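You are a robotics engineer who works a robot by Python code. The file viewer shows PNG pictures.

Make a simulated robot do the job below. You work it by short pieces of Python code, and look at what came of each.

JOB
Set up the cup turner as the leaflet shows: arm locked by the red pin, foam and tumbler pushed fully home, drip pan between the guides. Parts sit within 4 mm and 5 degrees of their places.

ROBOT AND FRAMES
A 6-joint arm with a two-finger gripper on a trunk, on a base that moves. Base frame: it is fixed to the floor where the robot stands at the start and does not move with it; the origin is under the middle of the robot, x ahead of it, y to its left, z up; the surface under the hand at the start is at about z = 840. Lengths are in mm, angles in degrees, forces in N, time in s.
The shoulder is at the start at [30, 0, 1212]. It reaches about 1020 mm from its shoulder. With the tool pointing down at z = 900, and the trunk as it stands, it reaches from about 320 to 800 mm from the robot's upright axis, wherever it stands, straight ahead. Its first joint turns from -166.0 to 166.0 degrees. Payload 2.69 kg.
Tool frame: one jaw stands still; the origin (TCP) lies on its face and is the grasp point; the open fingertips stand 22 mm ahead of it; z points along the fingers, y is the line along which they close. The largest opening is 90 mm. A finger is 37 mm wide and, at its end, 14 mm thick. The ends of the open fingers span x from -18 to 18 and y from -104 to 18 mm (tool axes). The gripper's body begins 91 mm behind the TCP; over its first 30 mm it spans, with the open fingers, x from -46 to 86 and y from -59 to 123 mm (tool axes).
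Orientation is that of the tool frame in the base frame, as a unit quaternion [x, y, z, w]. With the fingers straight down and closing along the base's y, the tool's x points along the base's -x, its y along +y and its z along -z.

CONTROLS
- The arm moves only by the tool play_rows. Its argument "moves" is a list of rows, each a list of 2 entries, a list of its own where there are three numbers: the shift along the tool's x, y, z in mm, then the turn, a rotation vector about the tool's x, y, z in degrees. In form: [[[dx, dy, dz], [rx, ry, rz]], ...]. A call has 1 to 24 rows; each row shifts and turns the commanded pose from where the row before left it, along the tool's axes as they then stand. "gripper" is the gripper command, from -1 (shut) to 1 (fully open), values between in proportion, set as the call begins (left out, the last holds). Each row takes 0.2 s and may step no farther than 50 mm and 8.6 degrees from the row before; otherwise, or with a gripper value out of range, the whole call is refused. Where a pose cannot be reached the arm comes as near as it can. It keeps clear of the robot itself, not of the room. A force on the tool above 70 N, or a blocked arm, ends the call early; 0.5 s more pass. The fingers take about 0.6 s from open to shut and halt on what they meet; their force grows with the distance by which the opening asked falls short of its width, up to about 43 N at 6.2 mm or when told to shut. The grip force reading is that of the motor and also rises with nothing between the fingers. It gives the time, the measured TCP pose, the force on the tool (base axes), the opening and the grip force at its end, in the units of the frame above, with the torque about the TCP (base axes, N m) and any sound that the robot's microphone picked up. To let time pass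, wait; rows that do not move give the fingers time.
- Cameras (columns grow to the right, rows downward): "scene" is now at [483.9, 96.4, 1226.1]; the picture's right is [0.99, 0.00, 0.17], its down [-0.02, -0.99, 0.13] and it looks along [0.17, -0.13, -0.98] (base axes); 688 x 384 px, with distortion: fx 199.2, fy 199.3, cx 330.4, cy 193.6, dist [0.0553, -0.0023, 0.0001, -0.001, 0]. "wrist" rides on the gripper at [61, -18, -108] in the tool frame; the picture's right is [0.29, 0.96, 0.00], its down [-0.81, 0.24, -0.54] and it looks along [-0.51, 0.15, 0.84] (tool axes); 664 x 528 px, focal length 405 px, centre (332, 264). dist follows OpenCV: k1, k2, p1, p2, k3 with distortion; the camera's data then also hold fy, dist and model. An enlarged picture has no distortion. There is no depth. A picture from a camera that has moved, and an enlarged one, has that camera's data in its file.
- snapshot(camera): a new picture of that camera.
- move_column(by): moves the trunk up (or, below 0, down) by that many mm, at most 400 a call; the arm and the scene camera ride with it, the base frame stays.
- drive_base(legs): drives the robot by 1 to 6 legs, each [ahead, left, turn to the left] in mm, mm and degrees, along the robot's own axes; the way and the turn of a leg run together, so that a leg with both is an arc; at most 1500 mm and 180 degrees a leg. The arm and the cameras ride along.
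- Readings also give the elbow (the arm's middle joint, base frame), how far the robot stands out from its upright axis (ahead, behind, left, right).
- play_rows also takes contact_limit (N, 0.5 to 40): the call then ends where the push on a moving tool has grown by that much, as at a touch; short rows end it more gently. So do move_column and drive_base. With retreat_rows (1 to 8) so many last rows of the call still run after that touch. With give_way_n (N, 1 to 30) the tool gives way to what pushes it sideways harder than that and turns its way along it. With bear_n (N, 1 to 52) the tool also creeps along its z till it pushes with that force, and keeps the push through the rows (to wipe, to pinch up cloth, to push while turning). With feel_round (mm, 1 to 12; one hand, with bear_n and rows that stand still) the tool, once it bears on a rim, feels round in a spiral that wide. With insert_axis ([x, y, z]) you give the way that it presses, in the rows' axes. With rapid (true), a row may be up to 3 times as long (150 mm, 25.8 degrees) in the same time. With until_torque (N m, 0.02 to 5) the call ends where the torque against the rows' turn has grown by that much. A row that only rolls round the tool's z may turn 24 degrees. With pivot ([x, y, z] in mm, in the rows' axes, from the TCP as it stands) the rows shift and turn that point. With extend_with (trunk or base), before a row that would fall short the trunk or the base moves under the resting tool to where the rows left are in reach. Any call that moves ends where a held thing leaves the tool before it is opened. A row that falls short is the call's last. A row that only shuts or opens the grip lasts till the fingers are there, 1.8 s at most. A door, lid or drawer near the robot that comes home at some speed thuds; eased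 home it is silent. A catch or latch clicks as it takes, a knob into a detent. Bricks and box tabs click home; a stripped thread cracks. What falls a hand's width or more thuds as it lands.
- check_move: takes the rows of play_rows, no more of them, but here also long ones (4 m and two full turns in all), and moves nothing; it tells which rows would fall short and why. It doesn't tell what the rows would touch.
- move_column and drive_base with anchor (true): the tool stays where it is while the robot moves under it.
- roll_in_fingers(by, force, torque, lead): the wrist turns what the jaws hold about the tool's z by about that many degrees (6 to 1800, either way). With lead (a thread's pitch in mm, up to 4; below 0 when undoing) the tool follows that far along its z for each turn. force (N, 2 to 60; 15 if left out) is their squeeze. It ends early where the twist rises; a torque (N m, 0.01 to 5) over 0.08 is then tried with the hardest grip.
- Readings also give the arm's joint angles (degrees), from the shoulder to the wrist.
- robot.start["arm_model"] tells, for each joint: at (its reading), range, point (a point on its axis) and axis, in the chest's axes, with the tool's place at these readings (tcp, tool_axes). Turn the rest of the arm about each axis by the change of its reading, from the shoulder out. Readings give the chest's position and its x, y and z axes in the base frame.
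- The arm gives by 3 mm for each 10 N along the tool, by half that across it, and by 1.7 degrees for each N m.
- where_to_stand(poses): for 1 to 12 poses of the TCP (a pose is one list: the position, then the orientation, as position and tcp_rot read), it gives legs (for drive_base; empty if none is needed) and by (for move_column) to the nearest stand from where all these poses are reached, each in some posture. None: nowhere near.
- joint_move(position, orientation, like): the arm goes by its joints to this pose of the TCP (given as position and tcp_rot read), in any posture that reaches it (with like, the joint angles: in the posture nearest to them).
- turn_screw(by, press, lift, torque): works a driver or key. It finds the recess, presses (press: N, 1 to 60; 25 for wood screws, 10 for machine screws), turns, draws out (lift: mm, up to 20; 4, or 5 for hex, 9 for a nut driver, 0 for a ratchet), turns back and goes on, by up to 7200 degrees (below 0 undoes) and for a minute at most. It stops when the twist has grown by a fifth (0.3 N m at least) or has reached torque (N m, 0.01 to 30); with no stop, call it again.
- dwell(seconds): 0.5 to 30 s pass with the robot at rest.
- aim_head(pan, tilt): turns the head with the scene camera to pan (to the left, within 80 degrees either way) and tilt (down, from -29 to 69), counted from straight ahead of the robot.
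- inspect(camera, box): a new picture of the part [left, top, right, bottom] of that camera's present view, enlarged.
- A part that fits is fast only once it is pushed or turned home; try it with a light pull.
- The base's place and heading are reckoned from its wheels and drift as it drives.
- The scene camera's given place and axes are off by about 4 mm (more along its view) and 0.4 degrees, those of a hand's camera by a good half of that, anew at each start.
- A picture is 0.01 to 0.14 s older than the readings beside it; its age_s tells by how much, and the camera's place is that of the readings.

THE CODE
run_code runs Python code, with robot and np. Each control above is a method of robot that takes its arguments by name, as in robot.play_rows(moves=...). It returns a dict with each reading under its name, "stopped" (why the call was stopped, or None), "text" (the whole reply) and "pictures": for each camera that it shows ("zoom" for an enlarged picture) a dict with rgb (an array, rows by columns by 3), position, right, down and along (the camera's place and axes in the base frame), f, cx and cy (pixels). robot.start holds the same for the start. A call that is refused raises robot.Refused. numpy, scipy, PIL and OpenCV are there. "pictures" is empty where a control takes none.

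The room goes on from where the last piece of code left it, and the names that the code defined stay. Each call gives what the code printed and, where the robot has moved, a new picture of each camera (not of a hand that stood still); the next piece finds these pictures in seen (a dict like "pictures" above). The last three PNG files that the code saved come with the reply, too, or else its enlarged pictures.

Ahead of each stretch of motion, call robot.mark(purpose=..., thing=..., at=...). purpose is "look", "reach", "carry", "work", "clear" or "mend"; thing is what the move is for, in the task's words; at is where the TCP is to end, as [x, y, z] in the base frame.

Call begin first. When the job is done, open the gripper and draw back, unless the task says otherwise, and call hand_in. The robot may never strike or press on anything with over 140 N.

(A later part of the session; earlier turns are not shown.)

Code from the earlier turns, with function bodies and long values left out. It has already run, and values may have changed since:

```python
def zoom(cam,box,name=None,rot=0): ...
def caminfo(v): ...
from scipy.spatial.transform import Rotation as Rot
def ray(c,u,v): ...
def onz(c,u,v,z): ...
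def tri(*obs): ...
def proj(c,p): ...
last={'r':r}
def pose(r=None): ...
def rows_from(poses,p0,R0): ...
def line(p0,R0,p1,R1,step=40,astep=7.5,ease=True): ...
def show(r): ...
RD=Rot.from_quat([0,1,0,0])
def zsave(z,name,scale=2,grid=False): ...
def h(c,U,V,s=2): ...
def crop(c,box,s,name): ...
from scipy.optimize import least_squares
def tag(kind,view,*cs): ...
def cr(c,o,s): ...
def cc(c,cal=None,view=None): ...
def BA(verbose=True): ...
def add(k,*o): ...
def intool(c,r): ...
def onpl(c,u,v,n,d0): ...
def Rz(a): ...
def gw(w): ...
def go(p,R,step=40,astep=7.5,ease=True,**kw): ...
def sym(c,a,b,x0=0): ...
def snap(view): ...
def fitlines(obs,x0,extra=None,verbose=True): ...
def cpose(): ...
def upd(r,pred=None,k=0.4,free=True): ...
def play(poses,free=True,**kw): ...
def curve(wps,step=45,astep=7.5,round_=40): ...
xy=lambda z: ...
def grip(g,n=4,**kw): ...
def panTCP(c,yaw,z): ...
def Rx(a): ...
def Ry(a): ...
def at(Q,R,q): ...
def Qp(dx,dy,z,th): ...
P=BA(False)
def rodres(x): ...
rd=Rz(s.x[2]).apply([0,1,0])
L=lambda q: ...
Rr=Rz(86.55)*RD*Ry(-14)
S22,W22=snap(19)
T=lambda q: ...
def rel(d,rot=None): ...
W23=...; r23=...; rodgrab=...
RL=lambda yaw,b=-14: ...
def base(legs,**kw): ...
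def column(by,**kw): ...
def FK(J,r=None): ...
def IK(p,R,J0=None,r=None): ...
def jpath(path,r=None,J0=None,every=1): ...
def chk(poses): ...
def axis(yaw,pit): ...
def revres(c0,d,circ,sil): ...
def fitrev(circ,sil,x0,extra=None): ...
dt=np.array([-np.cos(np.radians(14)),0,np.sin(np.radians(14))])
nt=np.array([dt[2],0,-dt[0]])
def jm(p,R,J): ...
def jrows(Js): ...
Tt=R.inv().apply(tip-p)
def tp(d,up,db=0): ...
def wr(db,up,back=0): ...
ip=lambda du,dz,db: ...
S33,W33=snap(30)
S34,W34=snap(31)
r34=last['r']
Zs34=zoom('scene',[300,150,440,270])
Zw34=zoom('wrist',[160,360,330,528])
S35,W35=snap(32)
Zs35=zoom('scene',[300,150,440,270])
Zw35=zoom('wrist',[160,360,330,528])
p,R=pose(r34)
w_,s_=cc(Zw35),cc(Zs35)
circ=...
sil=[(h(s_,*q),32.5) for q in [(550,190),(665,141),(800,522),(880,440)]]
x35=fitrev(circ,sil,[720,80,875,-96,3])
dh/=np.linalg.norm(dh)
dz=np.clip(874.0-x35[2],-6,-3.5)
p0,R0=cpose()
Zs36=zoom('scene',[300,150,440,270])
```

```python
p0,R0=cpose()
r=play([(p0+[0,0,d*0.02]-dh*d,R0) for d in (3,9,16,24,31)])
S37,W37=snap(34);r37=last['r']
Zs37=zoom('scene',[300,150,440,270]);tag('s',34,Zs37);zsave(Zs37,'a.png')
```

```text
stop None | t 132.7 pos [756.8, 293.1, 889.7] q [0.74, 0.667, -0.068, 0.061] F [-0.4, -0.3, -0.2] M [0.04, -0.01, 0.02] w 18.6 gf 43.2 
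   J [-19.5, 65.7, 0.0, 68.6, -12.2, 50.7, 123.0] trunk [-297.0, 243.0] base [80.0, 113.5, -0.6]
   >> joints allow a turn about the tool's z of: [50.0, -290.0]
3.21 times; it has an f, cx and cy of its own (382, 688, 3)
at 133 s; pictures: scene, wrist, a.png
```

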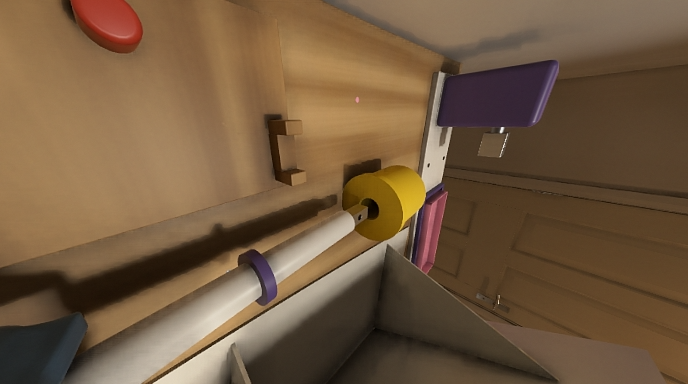

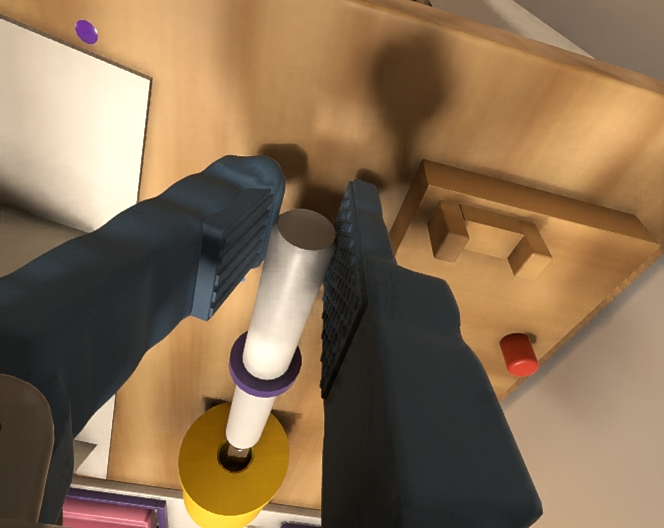

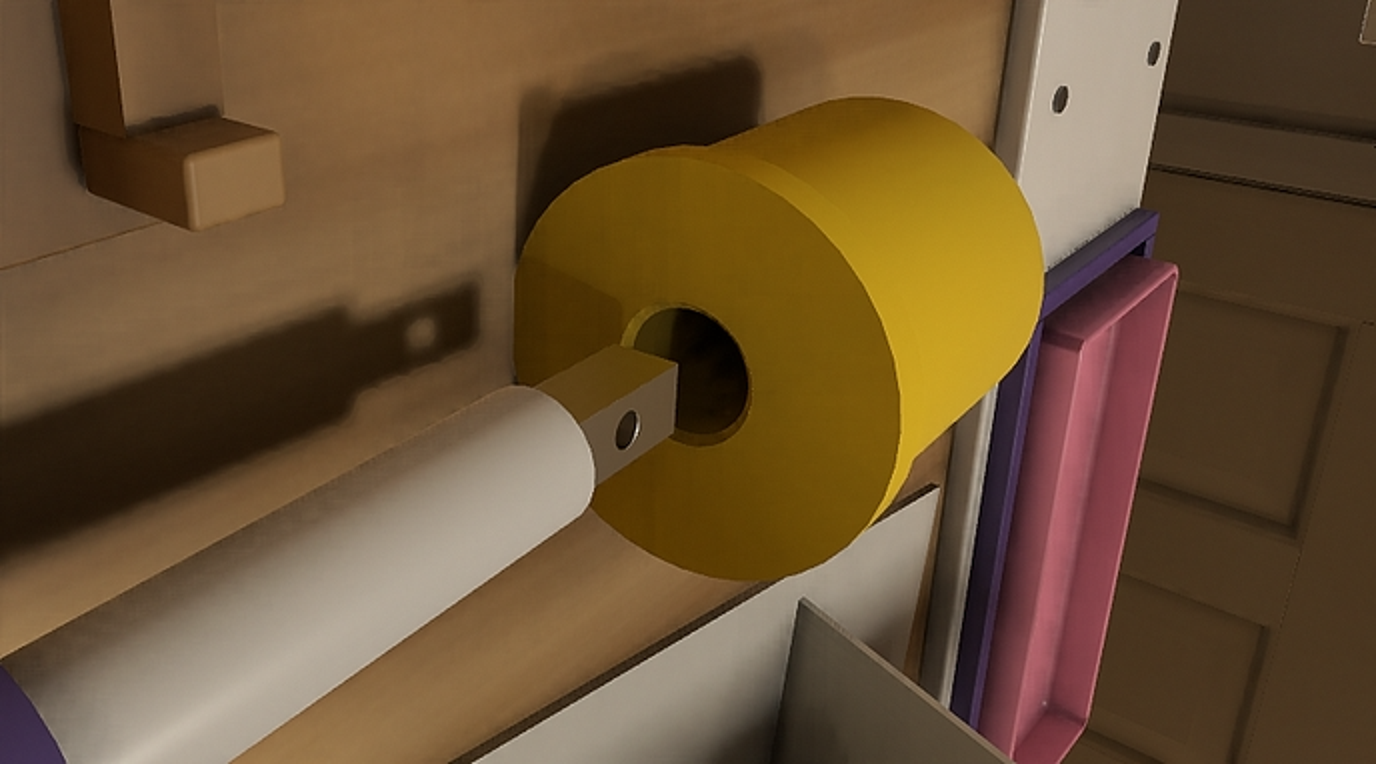

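```python
robot.mark(purpose='mend',thing='arm',at=[790,141,884])
p0,R0=cpose()
pg=rodgrab[0]+[-0.5,-7.3,0]-rd*1.5
path=curve([(p0-dh*6+[0,0,70],R0,25),([735,250,1130],RL(-88)),([680,190,1180],RL(-50)),([670,150,1180],RL(10)),([740,135,1165],RL(70)),([785,138,1080],Rr),(pg+[0,0,28],Rr,35)],step=45,astep=8)
print(len(path));jp=jpath(path,every=4)
if chk(path): r=play(path)
S38,W38=snap(35);r38=last['r']
zsave(S38,'a.png');zsave(W38,'b.png')
```

```text
35
0 [756. 294. 902.] [-20.  65.   0.  68. -12.  52. 123.] 0.0
4 [ 748.  279. 1029.] [-19.  52.   0.  74. -13.  59. 118.] 0.0
8 [ 717.  230. 1147.] [-17.  36.   0.  85. -16.  61.  99.] 0.0
12 [ 679.  186. 1180.] [-12.  24.   0.  99. -15.  49.  65.] 0.0
16 [ 674.  165. 1180.] [ -7.  20.   0. 105.  -7.  42.  24.] 0.0
20 [ 681.  148. 1178.] [ -2.  21.   0. 104.   7.  41. -22.] 0.0
24 [ 718.  140. 1170.] [  2.  29.   0.  93.  15.  50. -62.] 0.0
28 [ 772.  137. 1104.] [  3.  44.   0.  77.  16.  59. -94.] 0.0
32 [788. 139. 963.] [   2.   58.    0.   73.   18.   50. -102.] 0.0
34 [790. 139. 911.] [   2.   63.    0.   71.   19.   47. -103.] 0.0
every row is in reach
stop None | t 141.1 pos [789.9, 140.6, 911.7] q [-0.679, 0.724, 0.083, 0.091] F [0.1, -0.2, -0.4] M [-0.04, 0.06, 0.01] w 19.3 gf 43.5 
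   J [2.2, 62.2, 0.0, 72.9, 19.9, 46.0, -103.1] trunk [-297.0, 243.0] base [80.0, 113.5, -0.6]
   >> joints allow a turn about the tool's z of: [270.0, -70.0]
at 141 s; pictures: scene, wrist, a.png, b.png
```

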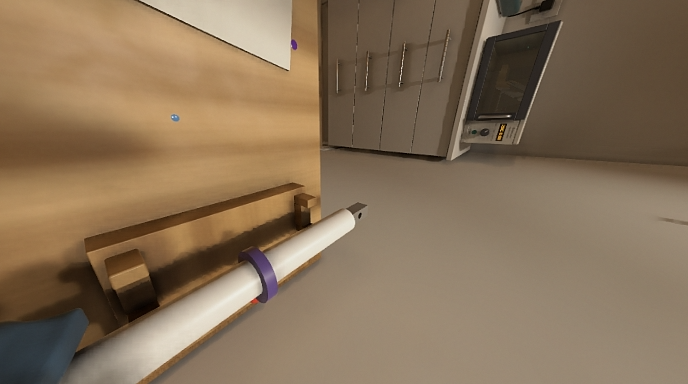

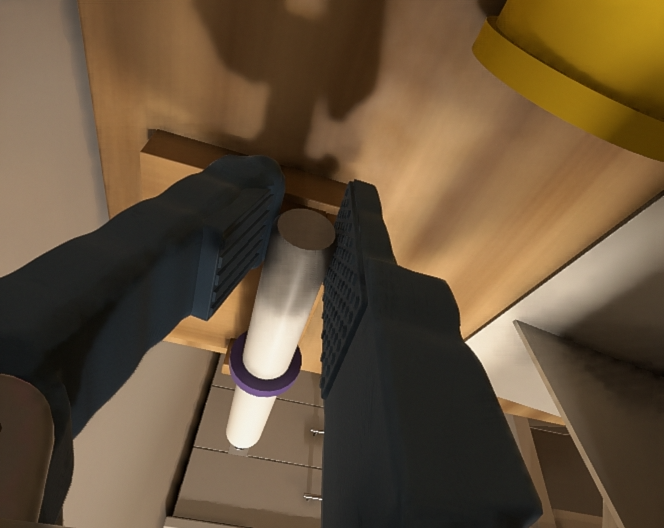

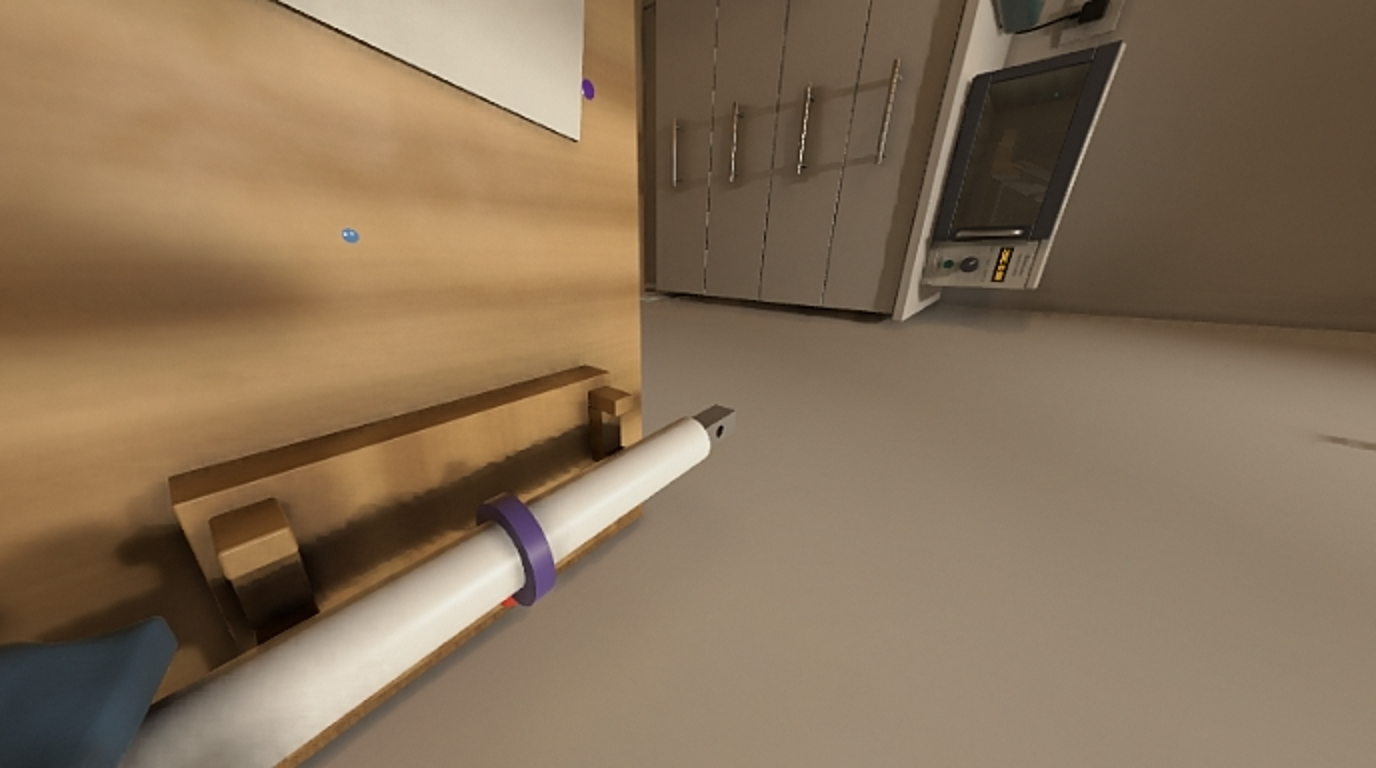

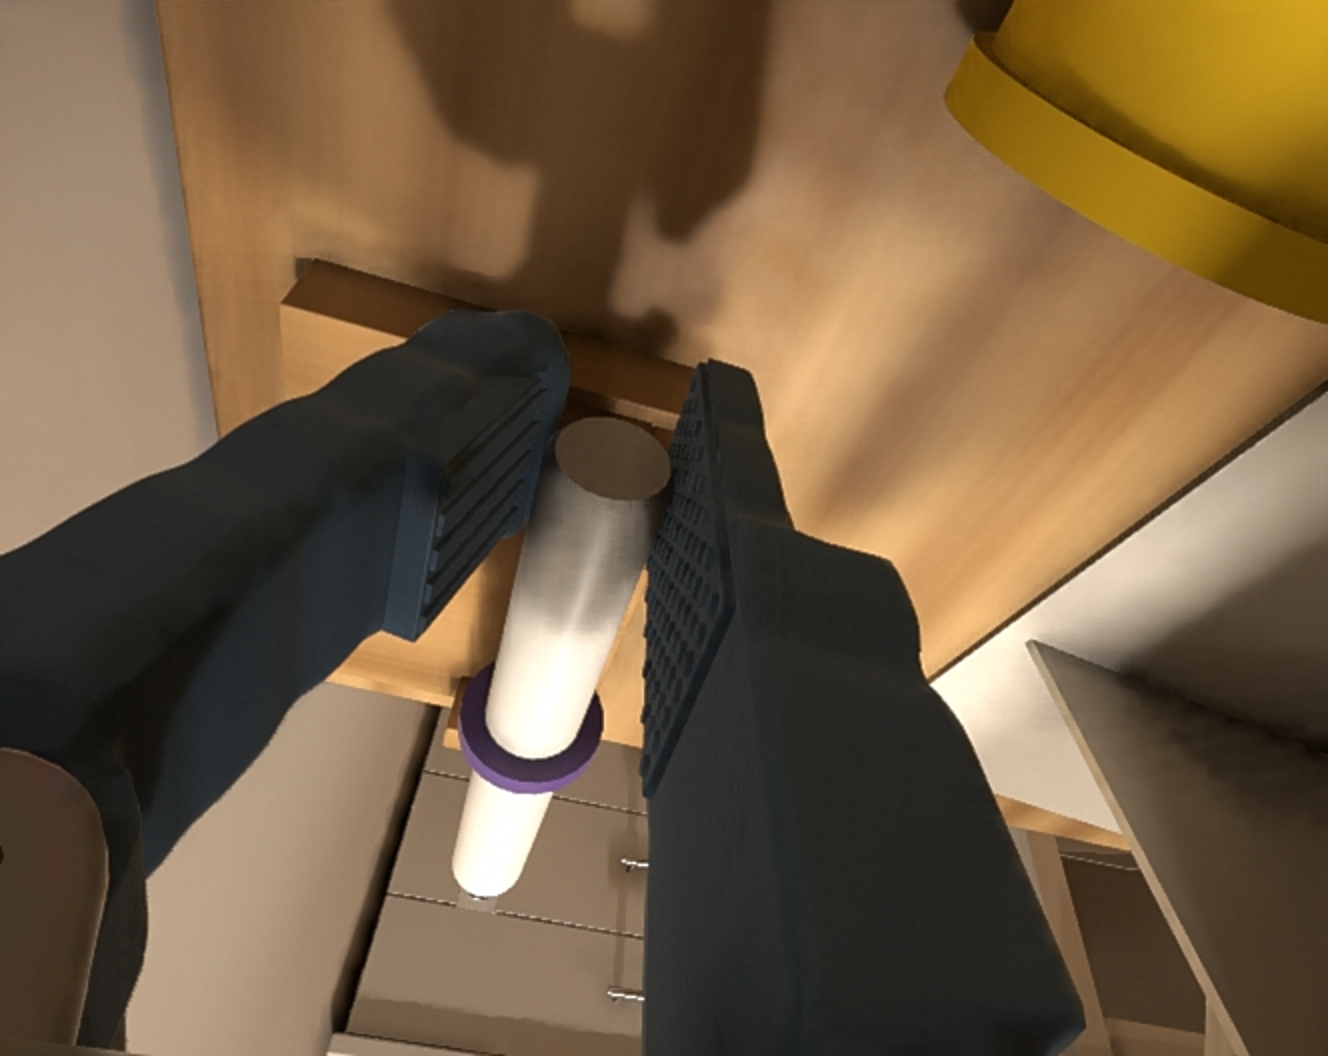

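```python
p,R=pose();T=lambda q:R.inv().apply(q-p);s_,w_=cc(S38),cc(W38)
a1=onz(s_,168/2,477/2,838.4);a2=onz(s_,174/2,505/2,856.6);a3=onz(s_,608/2,372/2,856.6);a3b=onz(s_,586/2,365/2,838.4);a4=onz(w_,282/2,302/2,856.6);a4b=onz(w_,313/2,259/2,838.4)
print(a1,a2,a3,a3b,a4,a4b,P['cr1'],P['cr2'],P['cr3'])
w2=cc(W22);print('W22 cr3',onz(w2,278/2,289/2,856.6),onz(w2,308/2,248/2,838.4),'far post',onz(w2,436/2,717/2,877),'now',onz(w_,443/2,747/2,877))
hole=tri(h(s_,720,431),h(w_,478,897));print(hole,T(hole[0]))
W23t=intool(W23,r23);print('orig hole y',onpl(W23t,233,453,nt,T(hole[0])@nt))
```

```text
[776.28 167.31 838.4 ] [776.67 167.53 856.6 ] [786.08 305.63 856.6 ] [786.37 306.39 838.4 ] [870.73 157.45 856.6 ] [871.13 157.66 838.4 ] [777.38 171.53 856.57] [785.46 310.03 857.26] [871.24 165.96 857.38]
W22 cr3 [873.26 165.07 856.6 ] [873.39 164.66 838.4 ] far post [830.49 303.46 877.  ] now [829.43 296.47 877.  ]
(array([809.35, 323.71, 911.37]), [0.6, 0.6]) [-178.32   -7.59   45.3 ]
orig hole y [-184.73  -11.31   46.9 ]
at 141 s; pictures: none, as the robot has not moved
```

```python
p0,R0=cpose();R1=Rz(-0.45)*R0*Ry(-0.15);q=p0+[1.4,0,0]
r=play([(q-[0,0,d],R1) for d in (12,20,24,26,27,28,28.7)],contact_limit=3,free=False)
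S39,W39=snap(36);zsave(S39,'a.png')
```

```text
stop None | t 143.1 pos [792.5, 141.4, 883.4] q [-0.679, 0.724, 0.085, 0.093] F [-0.8, 0.9, 0.3] M [0.04, 0.02, 0.01] w 19.3 gf 43.2 
   J [2.2, 65.6, 0.0, 70.8, 20.7, 44.8, -104.0] trunk [-297.0, 243.0] base [80.0, 113.5, -0.6]
   >> joints allow a turn about the tool's z of: [270.0, -70.0]
at 143 s; pictures: scene, wrist, a.png
```

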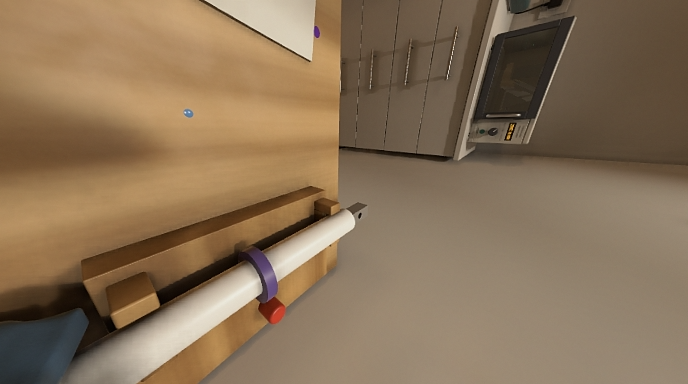

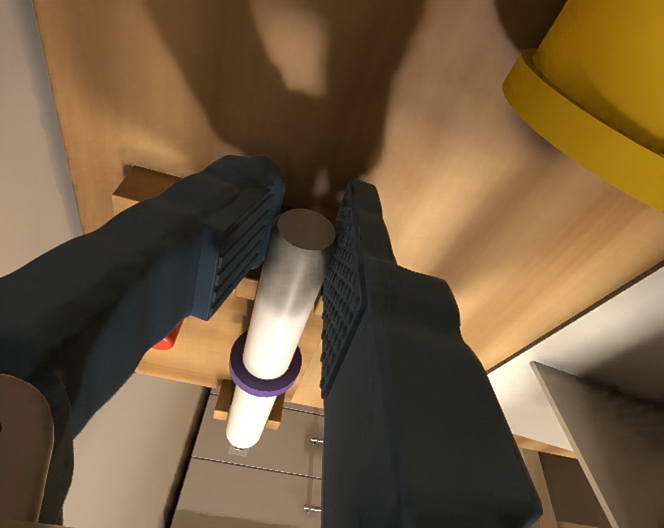

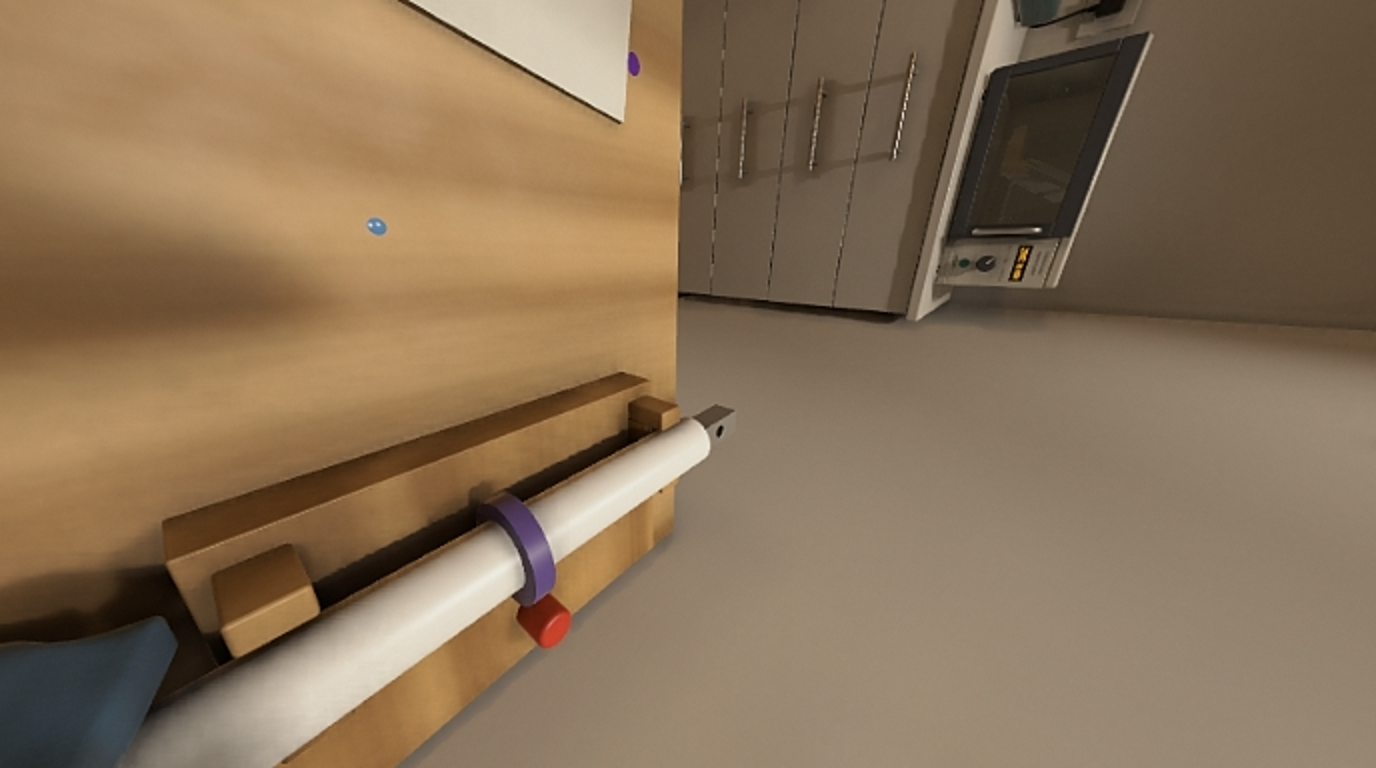

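```python
r=grip(gw(30),3)
p0,R0=cpose()
ra2=np.array([806.7,232.3,877.5]);rd2=Rz(-3.6).apply([0,1,0]);Rv=Rz(86.4)*RD
tg,_=at(ra2+rd2*28,Rv,[0,-14,5])
robot.mark(purpose='reach',thing='arm',at=list(tg))
path=curve([(p0+R0.apply([1,3,-4]),R0,5),(p0+R0.apply([0,4,-34]),R0,22),(tg-rd2*70+[0,0,50],Rv*Ry(-6)),(tg+[0,0,38],Rv)],step=35,astep=6,round_=10)
if chk(path): r=play(path)
S40,W40=snap(37);r40=last['r']
zsave(S40,'a.png');zsave(W40,'b.png')
```

```text
stop None | t 144.3 pos [792.5, 140.9, 882.9] q [-0.679, 0.724, 0.085, 0.093] F [-0.9, -0.3, 0.9] M [-0.01, -0.01, -0.01] w 29.8 gf 0.0 
   J [2.2, 65.7, 0.0, 70.7, 20.7, 44.9, -104.0] trunk [-297.0, 243.0] base [80.0, 113.5, -0.6]
   >> mean force: [-0.45, 0.14, 0.17]
   >> joints allow a turn about the tool's z of: [270.0, -70.0]
every row is in reach
stop None | t 146.9 pos [794.0, 260.5, 920.3] q [-0.684, 0.729, 0.001, 0.002] F [0.2, -0.3, -0.3] M [0.0, -0.01, 0.02] w 29.8 gf 0.0 
   J [-12.5, 63.8, 0.0, 66.3, 0.4, 49.6, -74.8] trunk [-297.0, 243.0] base [80.0, 113.5, -0.6]
   >> joints allow a turn about the tool's z of: [240.0, -90.0]
at 147 s; pictures: scene, wrist, a.png, b.png
```

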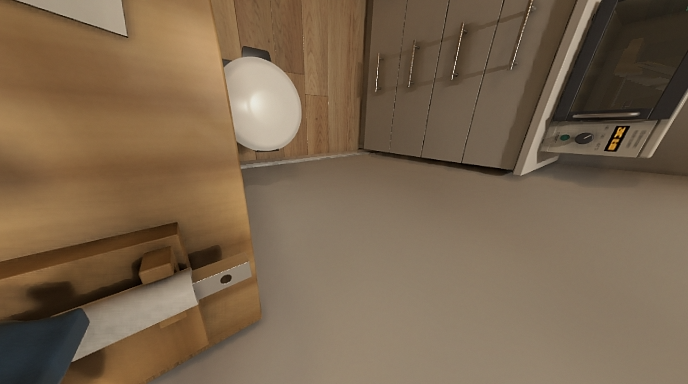

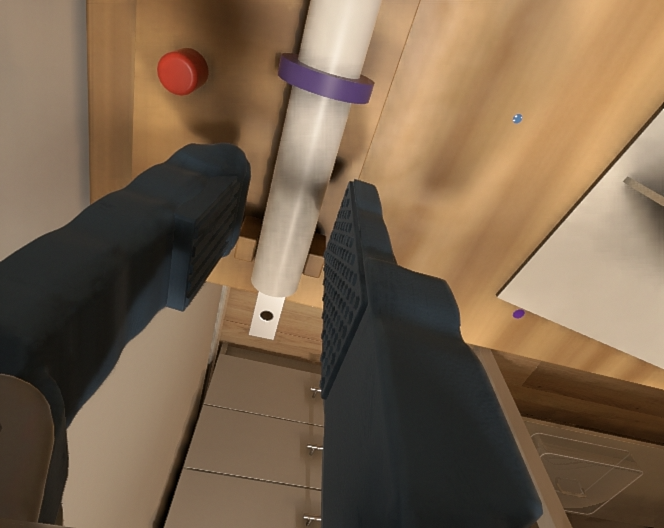

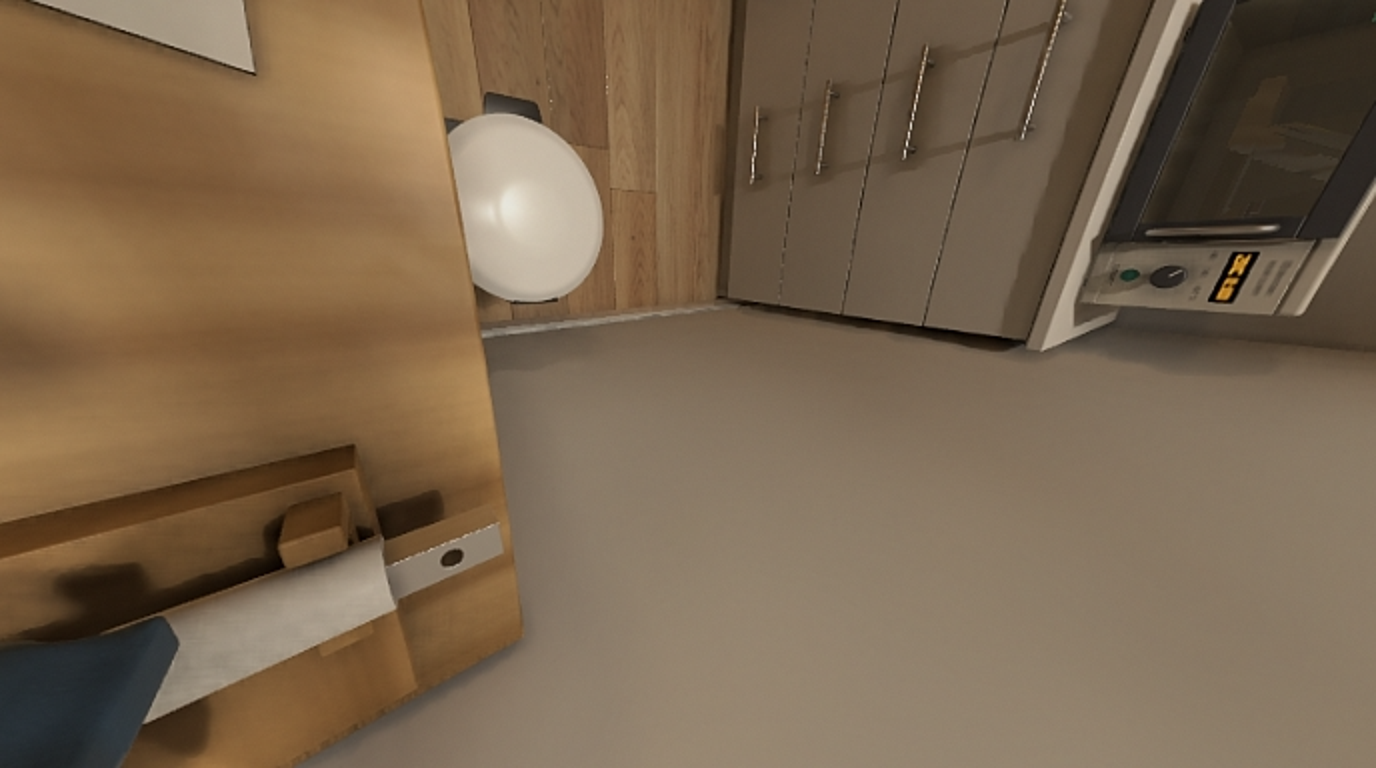

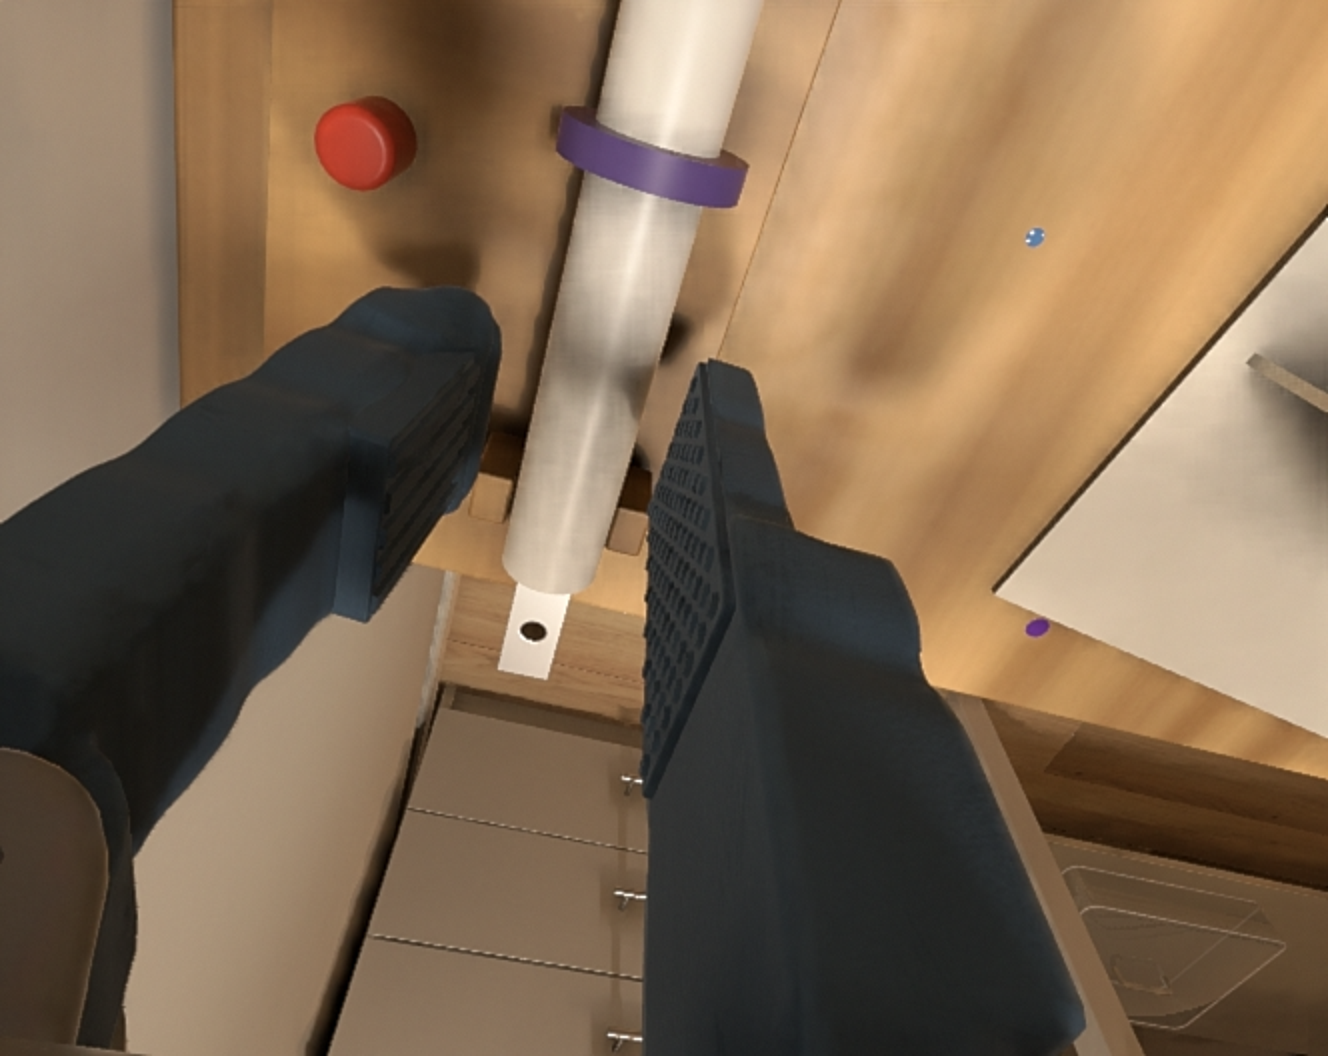

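```python
p,R=pose();T=lambda q:R.inv().apply(q-p);s_,w_=cc(S40),cc(W40)
hole=tri(h(s_,452,557),h(w_,533,631));print(hole,T(hole[0]))
sil=[(h(w_,*q),10.45) for q in [(620,5),(565,260),(505,545),(760,5),(683,280),(598,565)]]
xr=fitrev([],sil,[807,240,877.5,86.4,0],lambda x:[x[1]-240,x[4]*3,(x[2]-877.5)*.2])
print('axis in tool',T(xr[:3]),T(xr[:3]+axis(xr[3],0)*80))
pin40=onz(w_,350/2,146/2,P['pintop'][2]);print('pin',pin40,T(pin40))
print('post',T(onz(w_,617/2,508/2,877)))
dy=T(xr[:3]+axis(xr[3],0)*20)[1]+10.5;print(dy)
r=play([rel([0,dy*.3,16]),rel([0,dy*.7,30]),rel([0,dy,37.5])],contact_limit=4)
if not r['stopped']: r=grip(-1,4)
```

```text
(array([811.18, 321.82, 881.9 ]), [0.7, 0.7]) [-62.13 -13.2   38.68]
fit [806.98 240.   877.22  87.45  -0.  ] res [-0.12  0.04 -0.01 -0.24  0.25 -0.1   0.   -0.   -0.06]
axis in tool [ 19.82 -14.21  43.01] [-60.17 -12.68  43.35]
pin [856.37 229.22 873.41] [ 27.45 -64.17  46.85]
post [-27.03  -2.39  43.42]
-3.3248265502398233
stop None | t 148.9 pos [797.6, 261.4, 881.9] q [-0.684, 0.729, 0.002, 0.001] F [0.1, -0.6, -0.4] M [0.02, -0.03, -0.01] w 29.8 gf 0.0 
   J [-12.6, 68.0, 0.0, 63.7, 0.4, 48.0, -74.8] trunk [-297.0, 243.0] base [80.0, 113.5, -0.6]
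   >> joints allow a turn about the tool's z of: [240.0, -90.0]
stop None | t 150.2 pos [798.0, 261.3, 881.5] q [-0.685, 0.729, 0.001, 0.0] F [1.2, 0.1, 0.1] M [0.01, 0.01, 0.06] w 18.1 gf 42.2 
   J [-12.6, 68.1, 0.0, 63.5, 0.4, 48.2, -74.8] trunk [-297.0, 243.0] base [80.1, 113.5, -0.6]
   >> mean force: [0.67, 0.14, 0.31]
   >> joints allow a turn about the tool's z of: [240.0, -90.0]
at 150 s; pictures: scene, wrist
```

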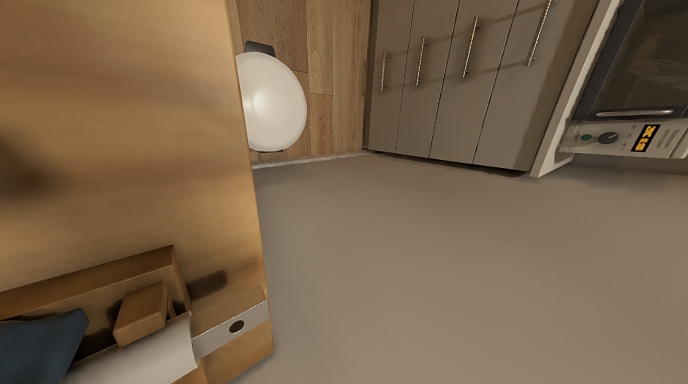

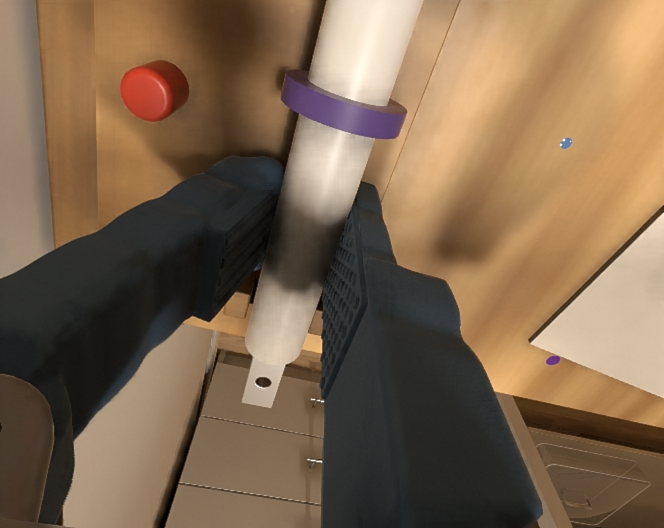

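```python
ex=Rz(-3.5).apply([1,0,0]);ey=Rz(-3.5).apply([0,1,0]);Ri=Rz(-3.5)*RD
mouth=np.array([729.4,-176,925.6])
pre,_=at(mouth-ex*17,Ri,[-75,-9.5,5])
robot.mark(purpose='carry',thing='arm',at=list(pre+ex*45))
p0,R0=cpose()
path=curve([(p0+[0,0,30],R0,15),([795,200,990],R0),([770,50,1005],Rz(65)*RD),([700,-80,1005],Rz(20)*RD),(pre+[-5,0,50],Ri),(pre,Ri,20)],step=45,astep=7.5,round_=25)
print(len(path))
if chk(path): r=play(path)
S41,W41=snap(38);r41=last['r']
Zs41=zoom('scene',[180,235,380,384]);tag('s',38,Zs41);zsave(Zs41,'a.png')
Zw41=zoom('wrist',[190,345,320,485]);tag('w',38,Zw41);zsave(Zw41,'b.png')
```

```text
21
every row is in reach
stop None | t 155.6 pos [639.8, -161.2, 929.9] q [0.029, 1.0, -0.001, 0.001] F [-0.1, 0.0, -0.3] M [0.01, -0.01, 0.0] w 18.1 gf 42.3 
   J [27.0, 51.2, 0.0, 93.2, 0.0, 35.3, -24.3] trunk [-297.0, 243.0] base [80.0, 113.5, -0.6]
   >> joints allow a turn about the tool's z of: [190.0, -140.0]
2.70 times; it has an f, cx and cy of its own (382, 688, 3)
3.77 times; it has an f, cx and cy of its own (528, 664, 3)
at 156 s; pictures: scene, wrist, a.png, b.png
```

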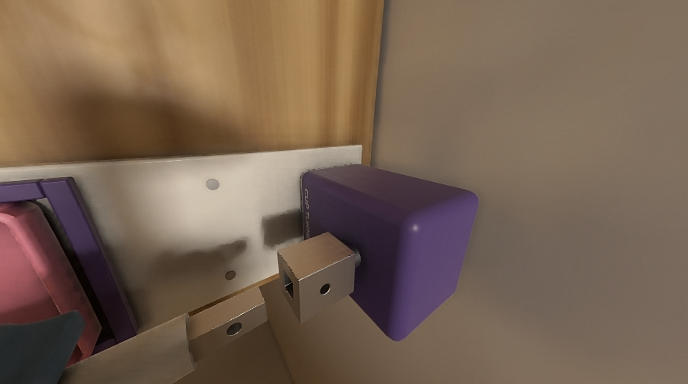

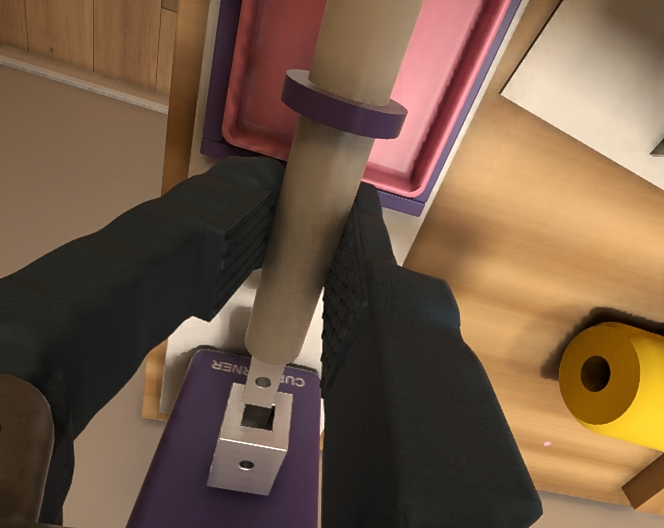

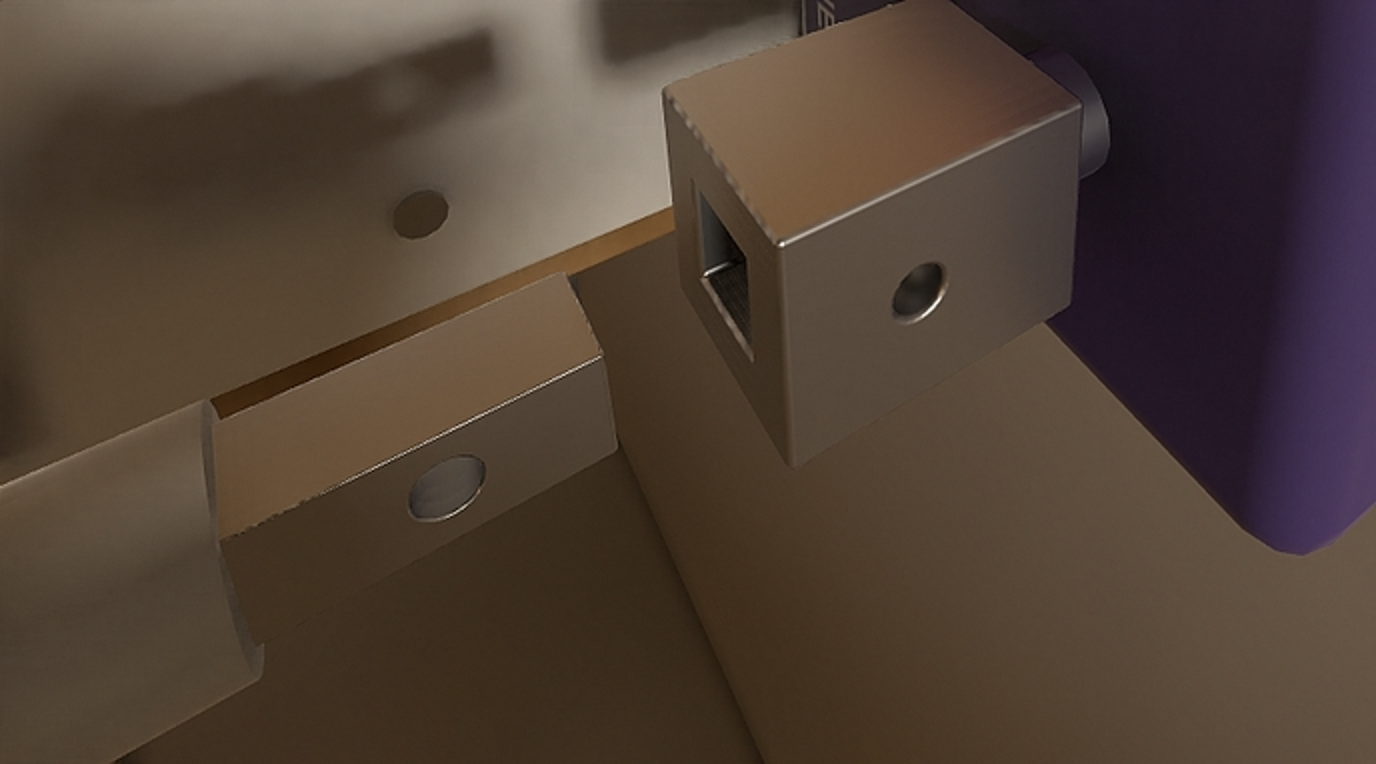

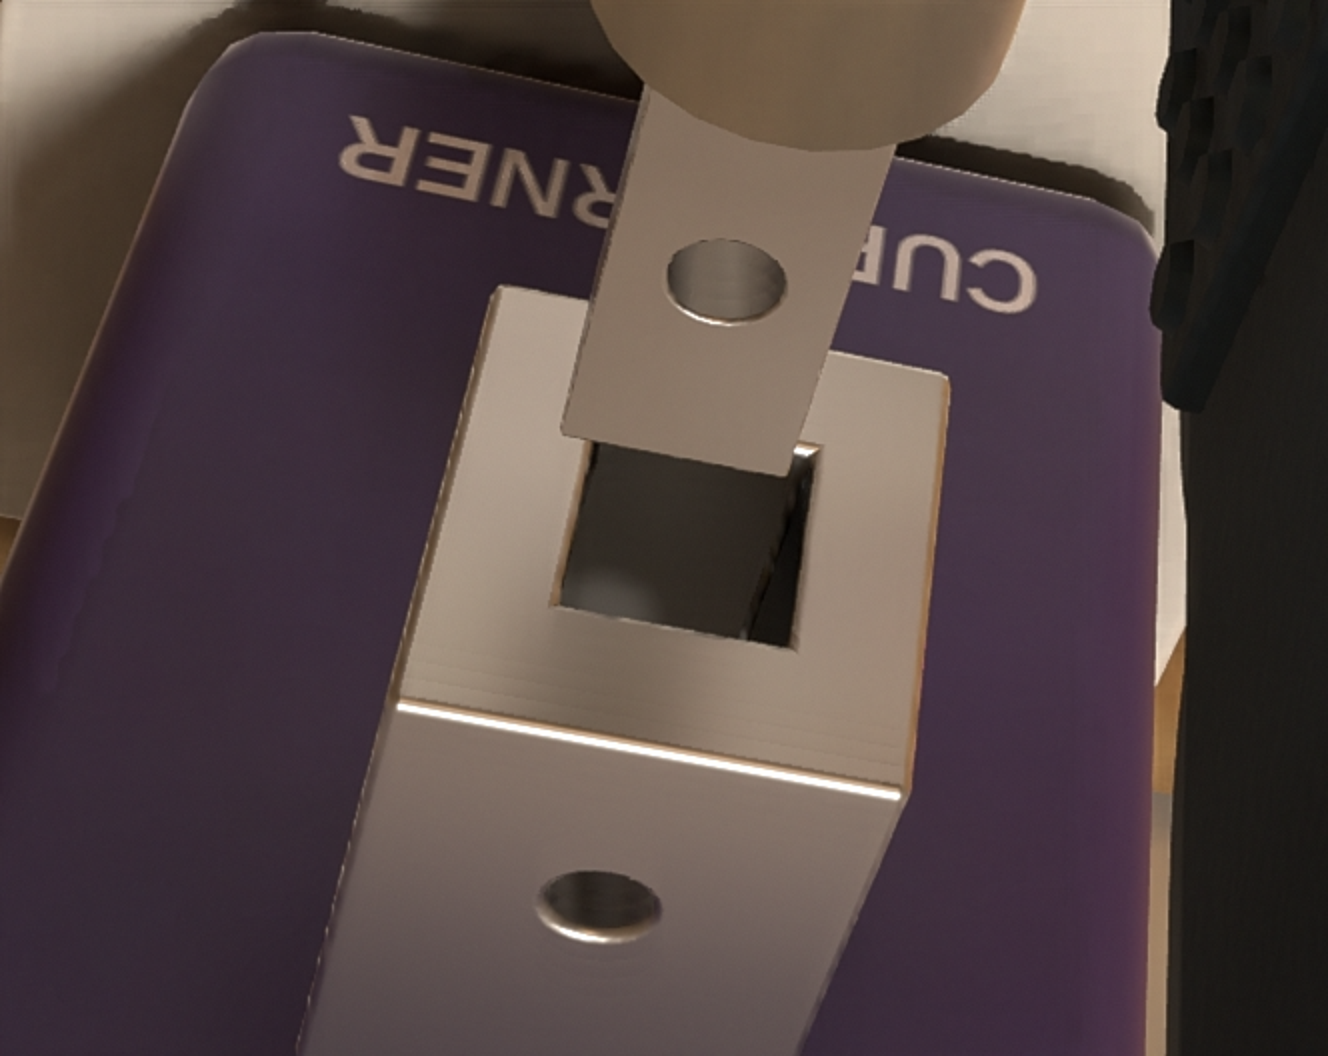

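```python
def fitpose(pts,x0,lines=(),extra=None):
    def f(x):
        R=Rot.from_euler('ZYX',x[3:6],degrees=True);o=[]
        for (c_,u,v),q in pts:
            X=R.apply(q)+x[:3];o+=list((proj(c_,X)-[u,v])*((X-c_['position'])@c_['along'])/c_['f'])
        for (c_,u,v),a,d,rad in lines:
            oo,dr=ray(c_,u,v);n=np.cross(dr,R.apply(d));n/=np.linalg.norm(n);e=(R.apply(a)+x[:3]-oo)@n;o.append(abs(e)-rad if rad else e)
        return np.array(o+(list(extra(x)) if extra else []))
    s=least_squares(f,x0);print('fit',s.x,'res',s.fun);return s.x[:3],Rot.from_euler('ZYX',s.x[3:6],degrees=True)
p,R=pose();T=lambda q:R.inv().apply(q-p);s_,w_=cc(Zs41),cc(Zw41);wf=cc(W41)
k=13.75
SP={'TLF':([0,k,k],(781,244),(907,798)),'TRF':([0,-k,k],(794,468),(392,705)),'BLF':([0,k,-k],(664,87),(949,375)),'BRF':([0,-k,-k],(681,288),(496,285)),'hole':([14.6,0,13.9],(919,293),(600,907))}
pts=[]
for n,(q,a,b) in SP.items():
    pts+=[(h(s_,*a),q),(h(w_,*b),q)];print(n,*tri(h(s_,*a),h(w_,*b)))
pts+=[(h(s_,1081,103),[35,k,k]),(h(s_,1070,303),[35,-k,k])]
so,sR=fitpose(pts,[729,-176,925,-3.5,0,0])
TP={'TL':([0,5.9,5.9],(603,355),(787,477)),'TR':([0,-5.9,5.9],(617,449),(561,434)),'hole':([-13,0,6],(447,488),(726,282))}
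pts=[]
for n,(q,a,b) in TP.items():
    pts+=[(h(s_,*a),q),(h(w_,*b),q)];print(n,*tri(h(s_,*a),h(w_,*b)))
pts+=[(h(s_,563,273),[0,5.9,-5.9])]
lines=[(h(s_,225,541),[0,5.9,5.9],[1,0,0],0),(h(s_,222,417),[0,5.9,-5.9],[1,0,0],0),(h(w_,643,92),[0,-5.9,5.9],[1,0,0],0),(h(w_,895,150),[0,5.9,5.9],[1,0,0],0)]
lines+=[((wf,u,v),[0,0,0],[1,0,0],10.45) for u,v in [(325.5,2),(423.5,2),(247,335),(304,343)]]
to,tR=fitpose(pts,[712,-176,925,-3.5,0,0],lines)
print('tip in socket frame',sR.inv().apply(to-so),(sR.inv()*tR).as_euler('ZYX',degrees=True),'tip tool',T(to))
```

```text
TLF [ 728.44 -160.1   938.86] [0.1, 0.1]
TRF [ 726.73 -187.66  938.69] [0.0, 0.0]
BLF [ 728.41 -160.22  911.01] [0.2, 0.2]
BRF [ 726.36 -187.93  911.08] [0.0, 0.0]
hole [ 742.   -174.87  939.03] [0.0, 0.0]
fit [ 727.5  -173.94  925.02   -3.85    0.28   -0.14] res [-0.08 -0.08 -0.15 -0.01 -0.04  0.11 -0.01  0.07 -0.11  0.06 -0.17  0.27
  0.23 -0.08  0.21  0.27  0.04 -0.15 -0.   -0.12 -0.25 -0.06 -0.3   0.15]
TL [ 713.4  -169.83  931.34] [0.1, 0.1]
TR [ 712.82 -181.78  931.16] [0.0, 0.0]
hole [ 699.16 -175.06  931.3 ] [0.0, 0.0]
fit [ 712.81 -175.63  925.43   -3.09   -0.33    1.5 ] res [-0.3   0.28 -0.07 -0.05 -0.34  0.17  0.17 -0.24  0.68 -0.31 -0.13  0.46
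 -0.23 -0.15 -0.01  0.17 -0.49  0.12  0.31  0.29 -0.18  0.1 ]
tip in socket frame [-14.55  -2.67   0.34] [ 0.76 -0.61  1.63] tip tool [-73.71 -10.16   4.64]
at 156 s; pictures: none, as the robot has not moved
```

```python
Tt2=T(to);p0,R0=cpose();tipc=p0+R0.apply(Tt2)
Rfix=Rz(-3.6)*Rot.from_euler('ZYX',[-0.5,0.3,-0.8],degrees=True)*Rz(3.6)*R0
ax=axis(-3.7,0)
goal=tipc+(so-to)
r=play([at(goal-ax*9+ey*-0.8,Rfix,Tt2),at(goal-ax*4.5,Rfix,Tt2),at(goal-ax*2.5,Rfix,Tt2)],free=False)
r42=last['r']
Zs42=zoom('scene',[200,255,340,355]);tag('s',39,Zs42);zsave(Zs42,'a.png')
Zw42=zoom('wrist',[205,360,315,460]);tag('w',39,Zw42);zsave(Zw42,'b.png')
```

```text
stop None | t 156.5 pos [651.4, -158.2, 929.4] q [0.034, 0.999, -0.004, -0.004] F [0.6, 0.1, -0.3] M [0.02, -0.04, 0.04] w 18.1 gf 42.8 
   J [26.0, 52.3, 0.0, 90.7, -1.0, 37.1, -22.0] trunk [-297.0, 243.0] base [80.0, 113.5, -0.6]
   >> joints allow a turn about the tool's z of: [190.0, -150.0]
3.96 times; it has an f, cx and cy of its own (382, 688, 3)
5.28 times; it has an f, cx and cy of its own (528, 664, 3)
at 157 s; pictures: scene, wrist, a.png, b.png
```

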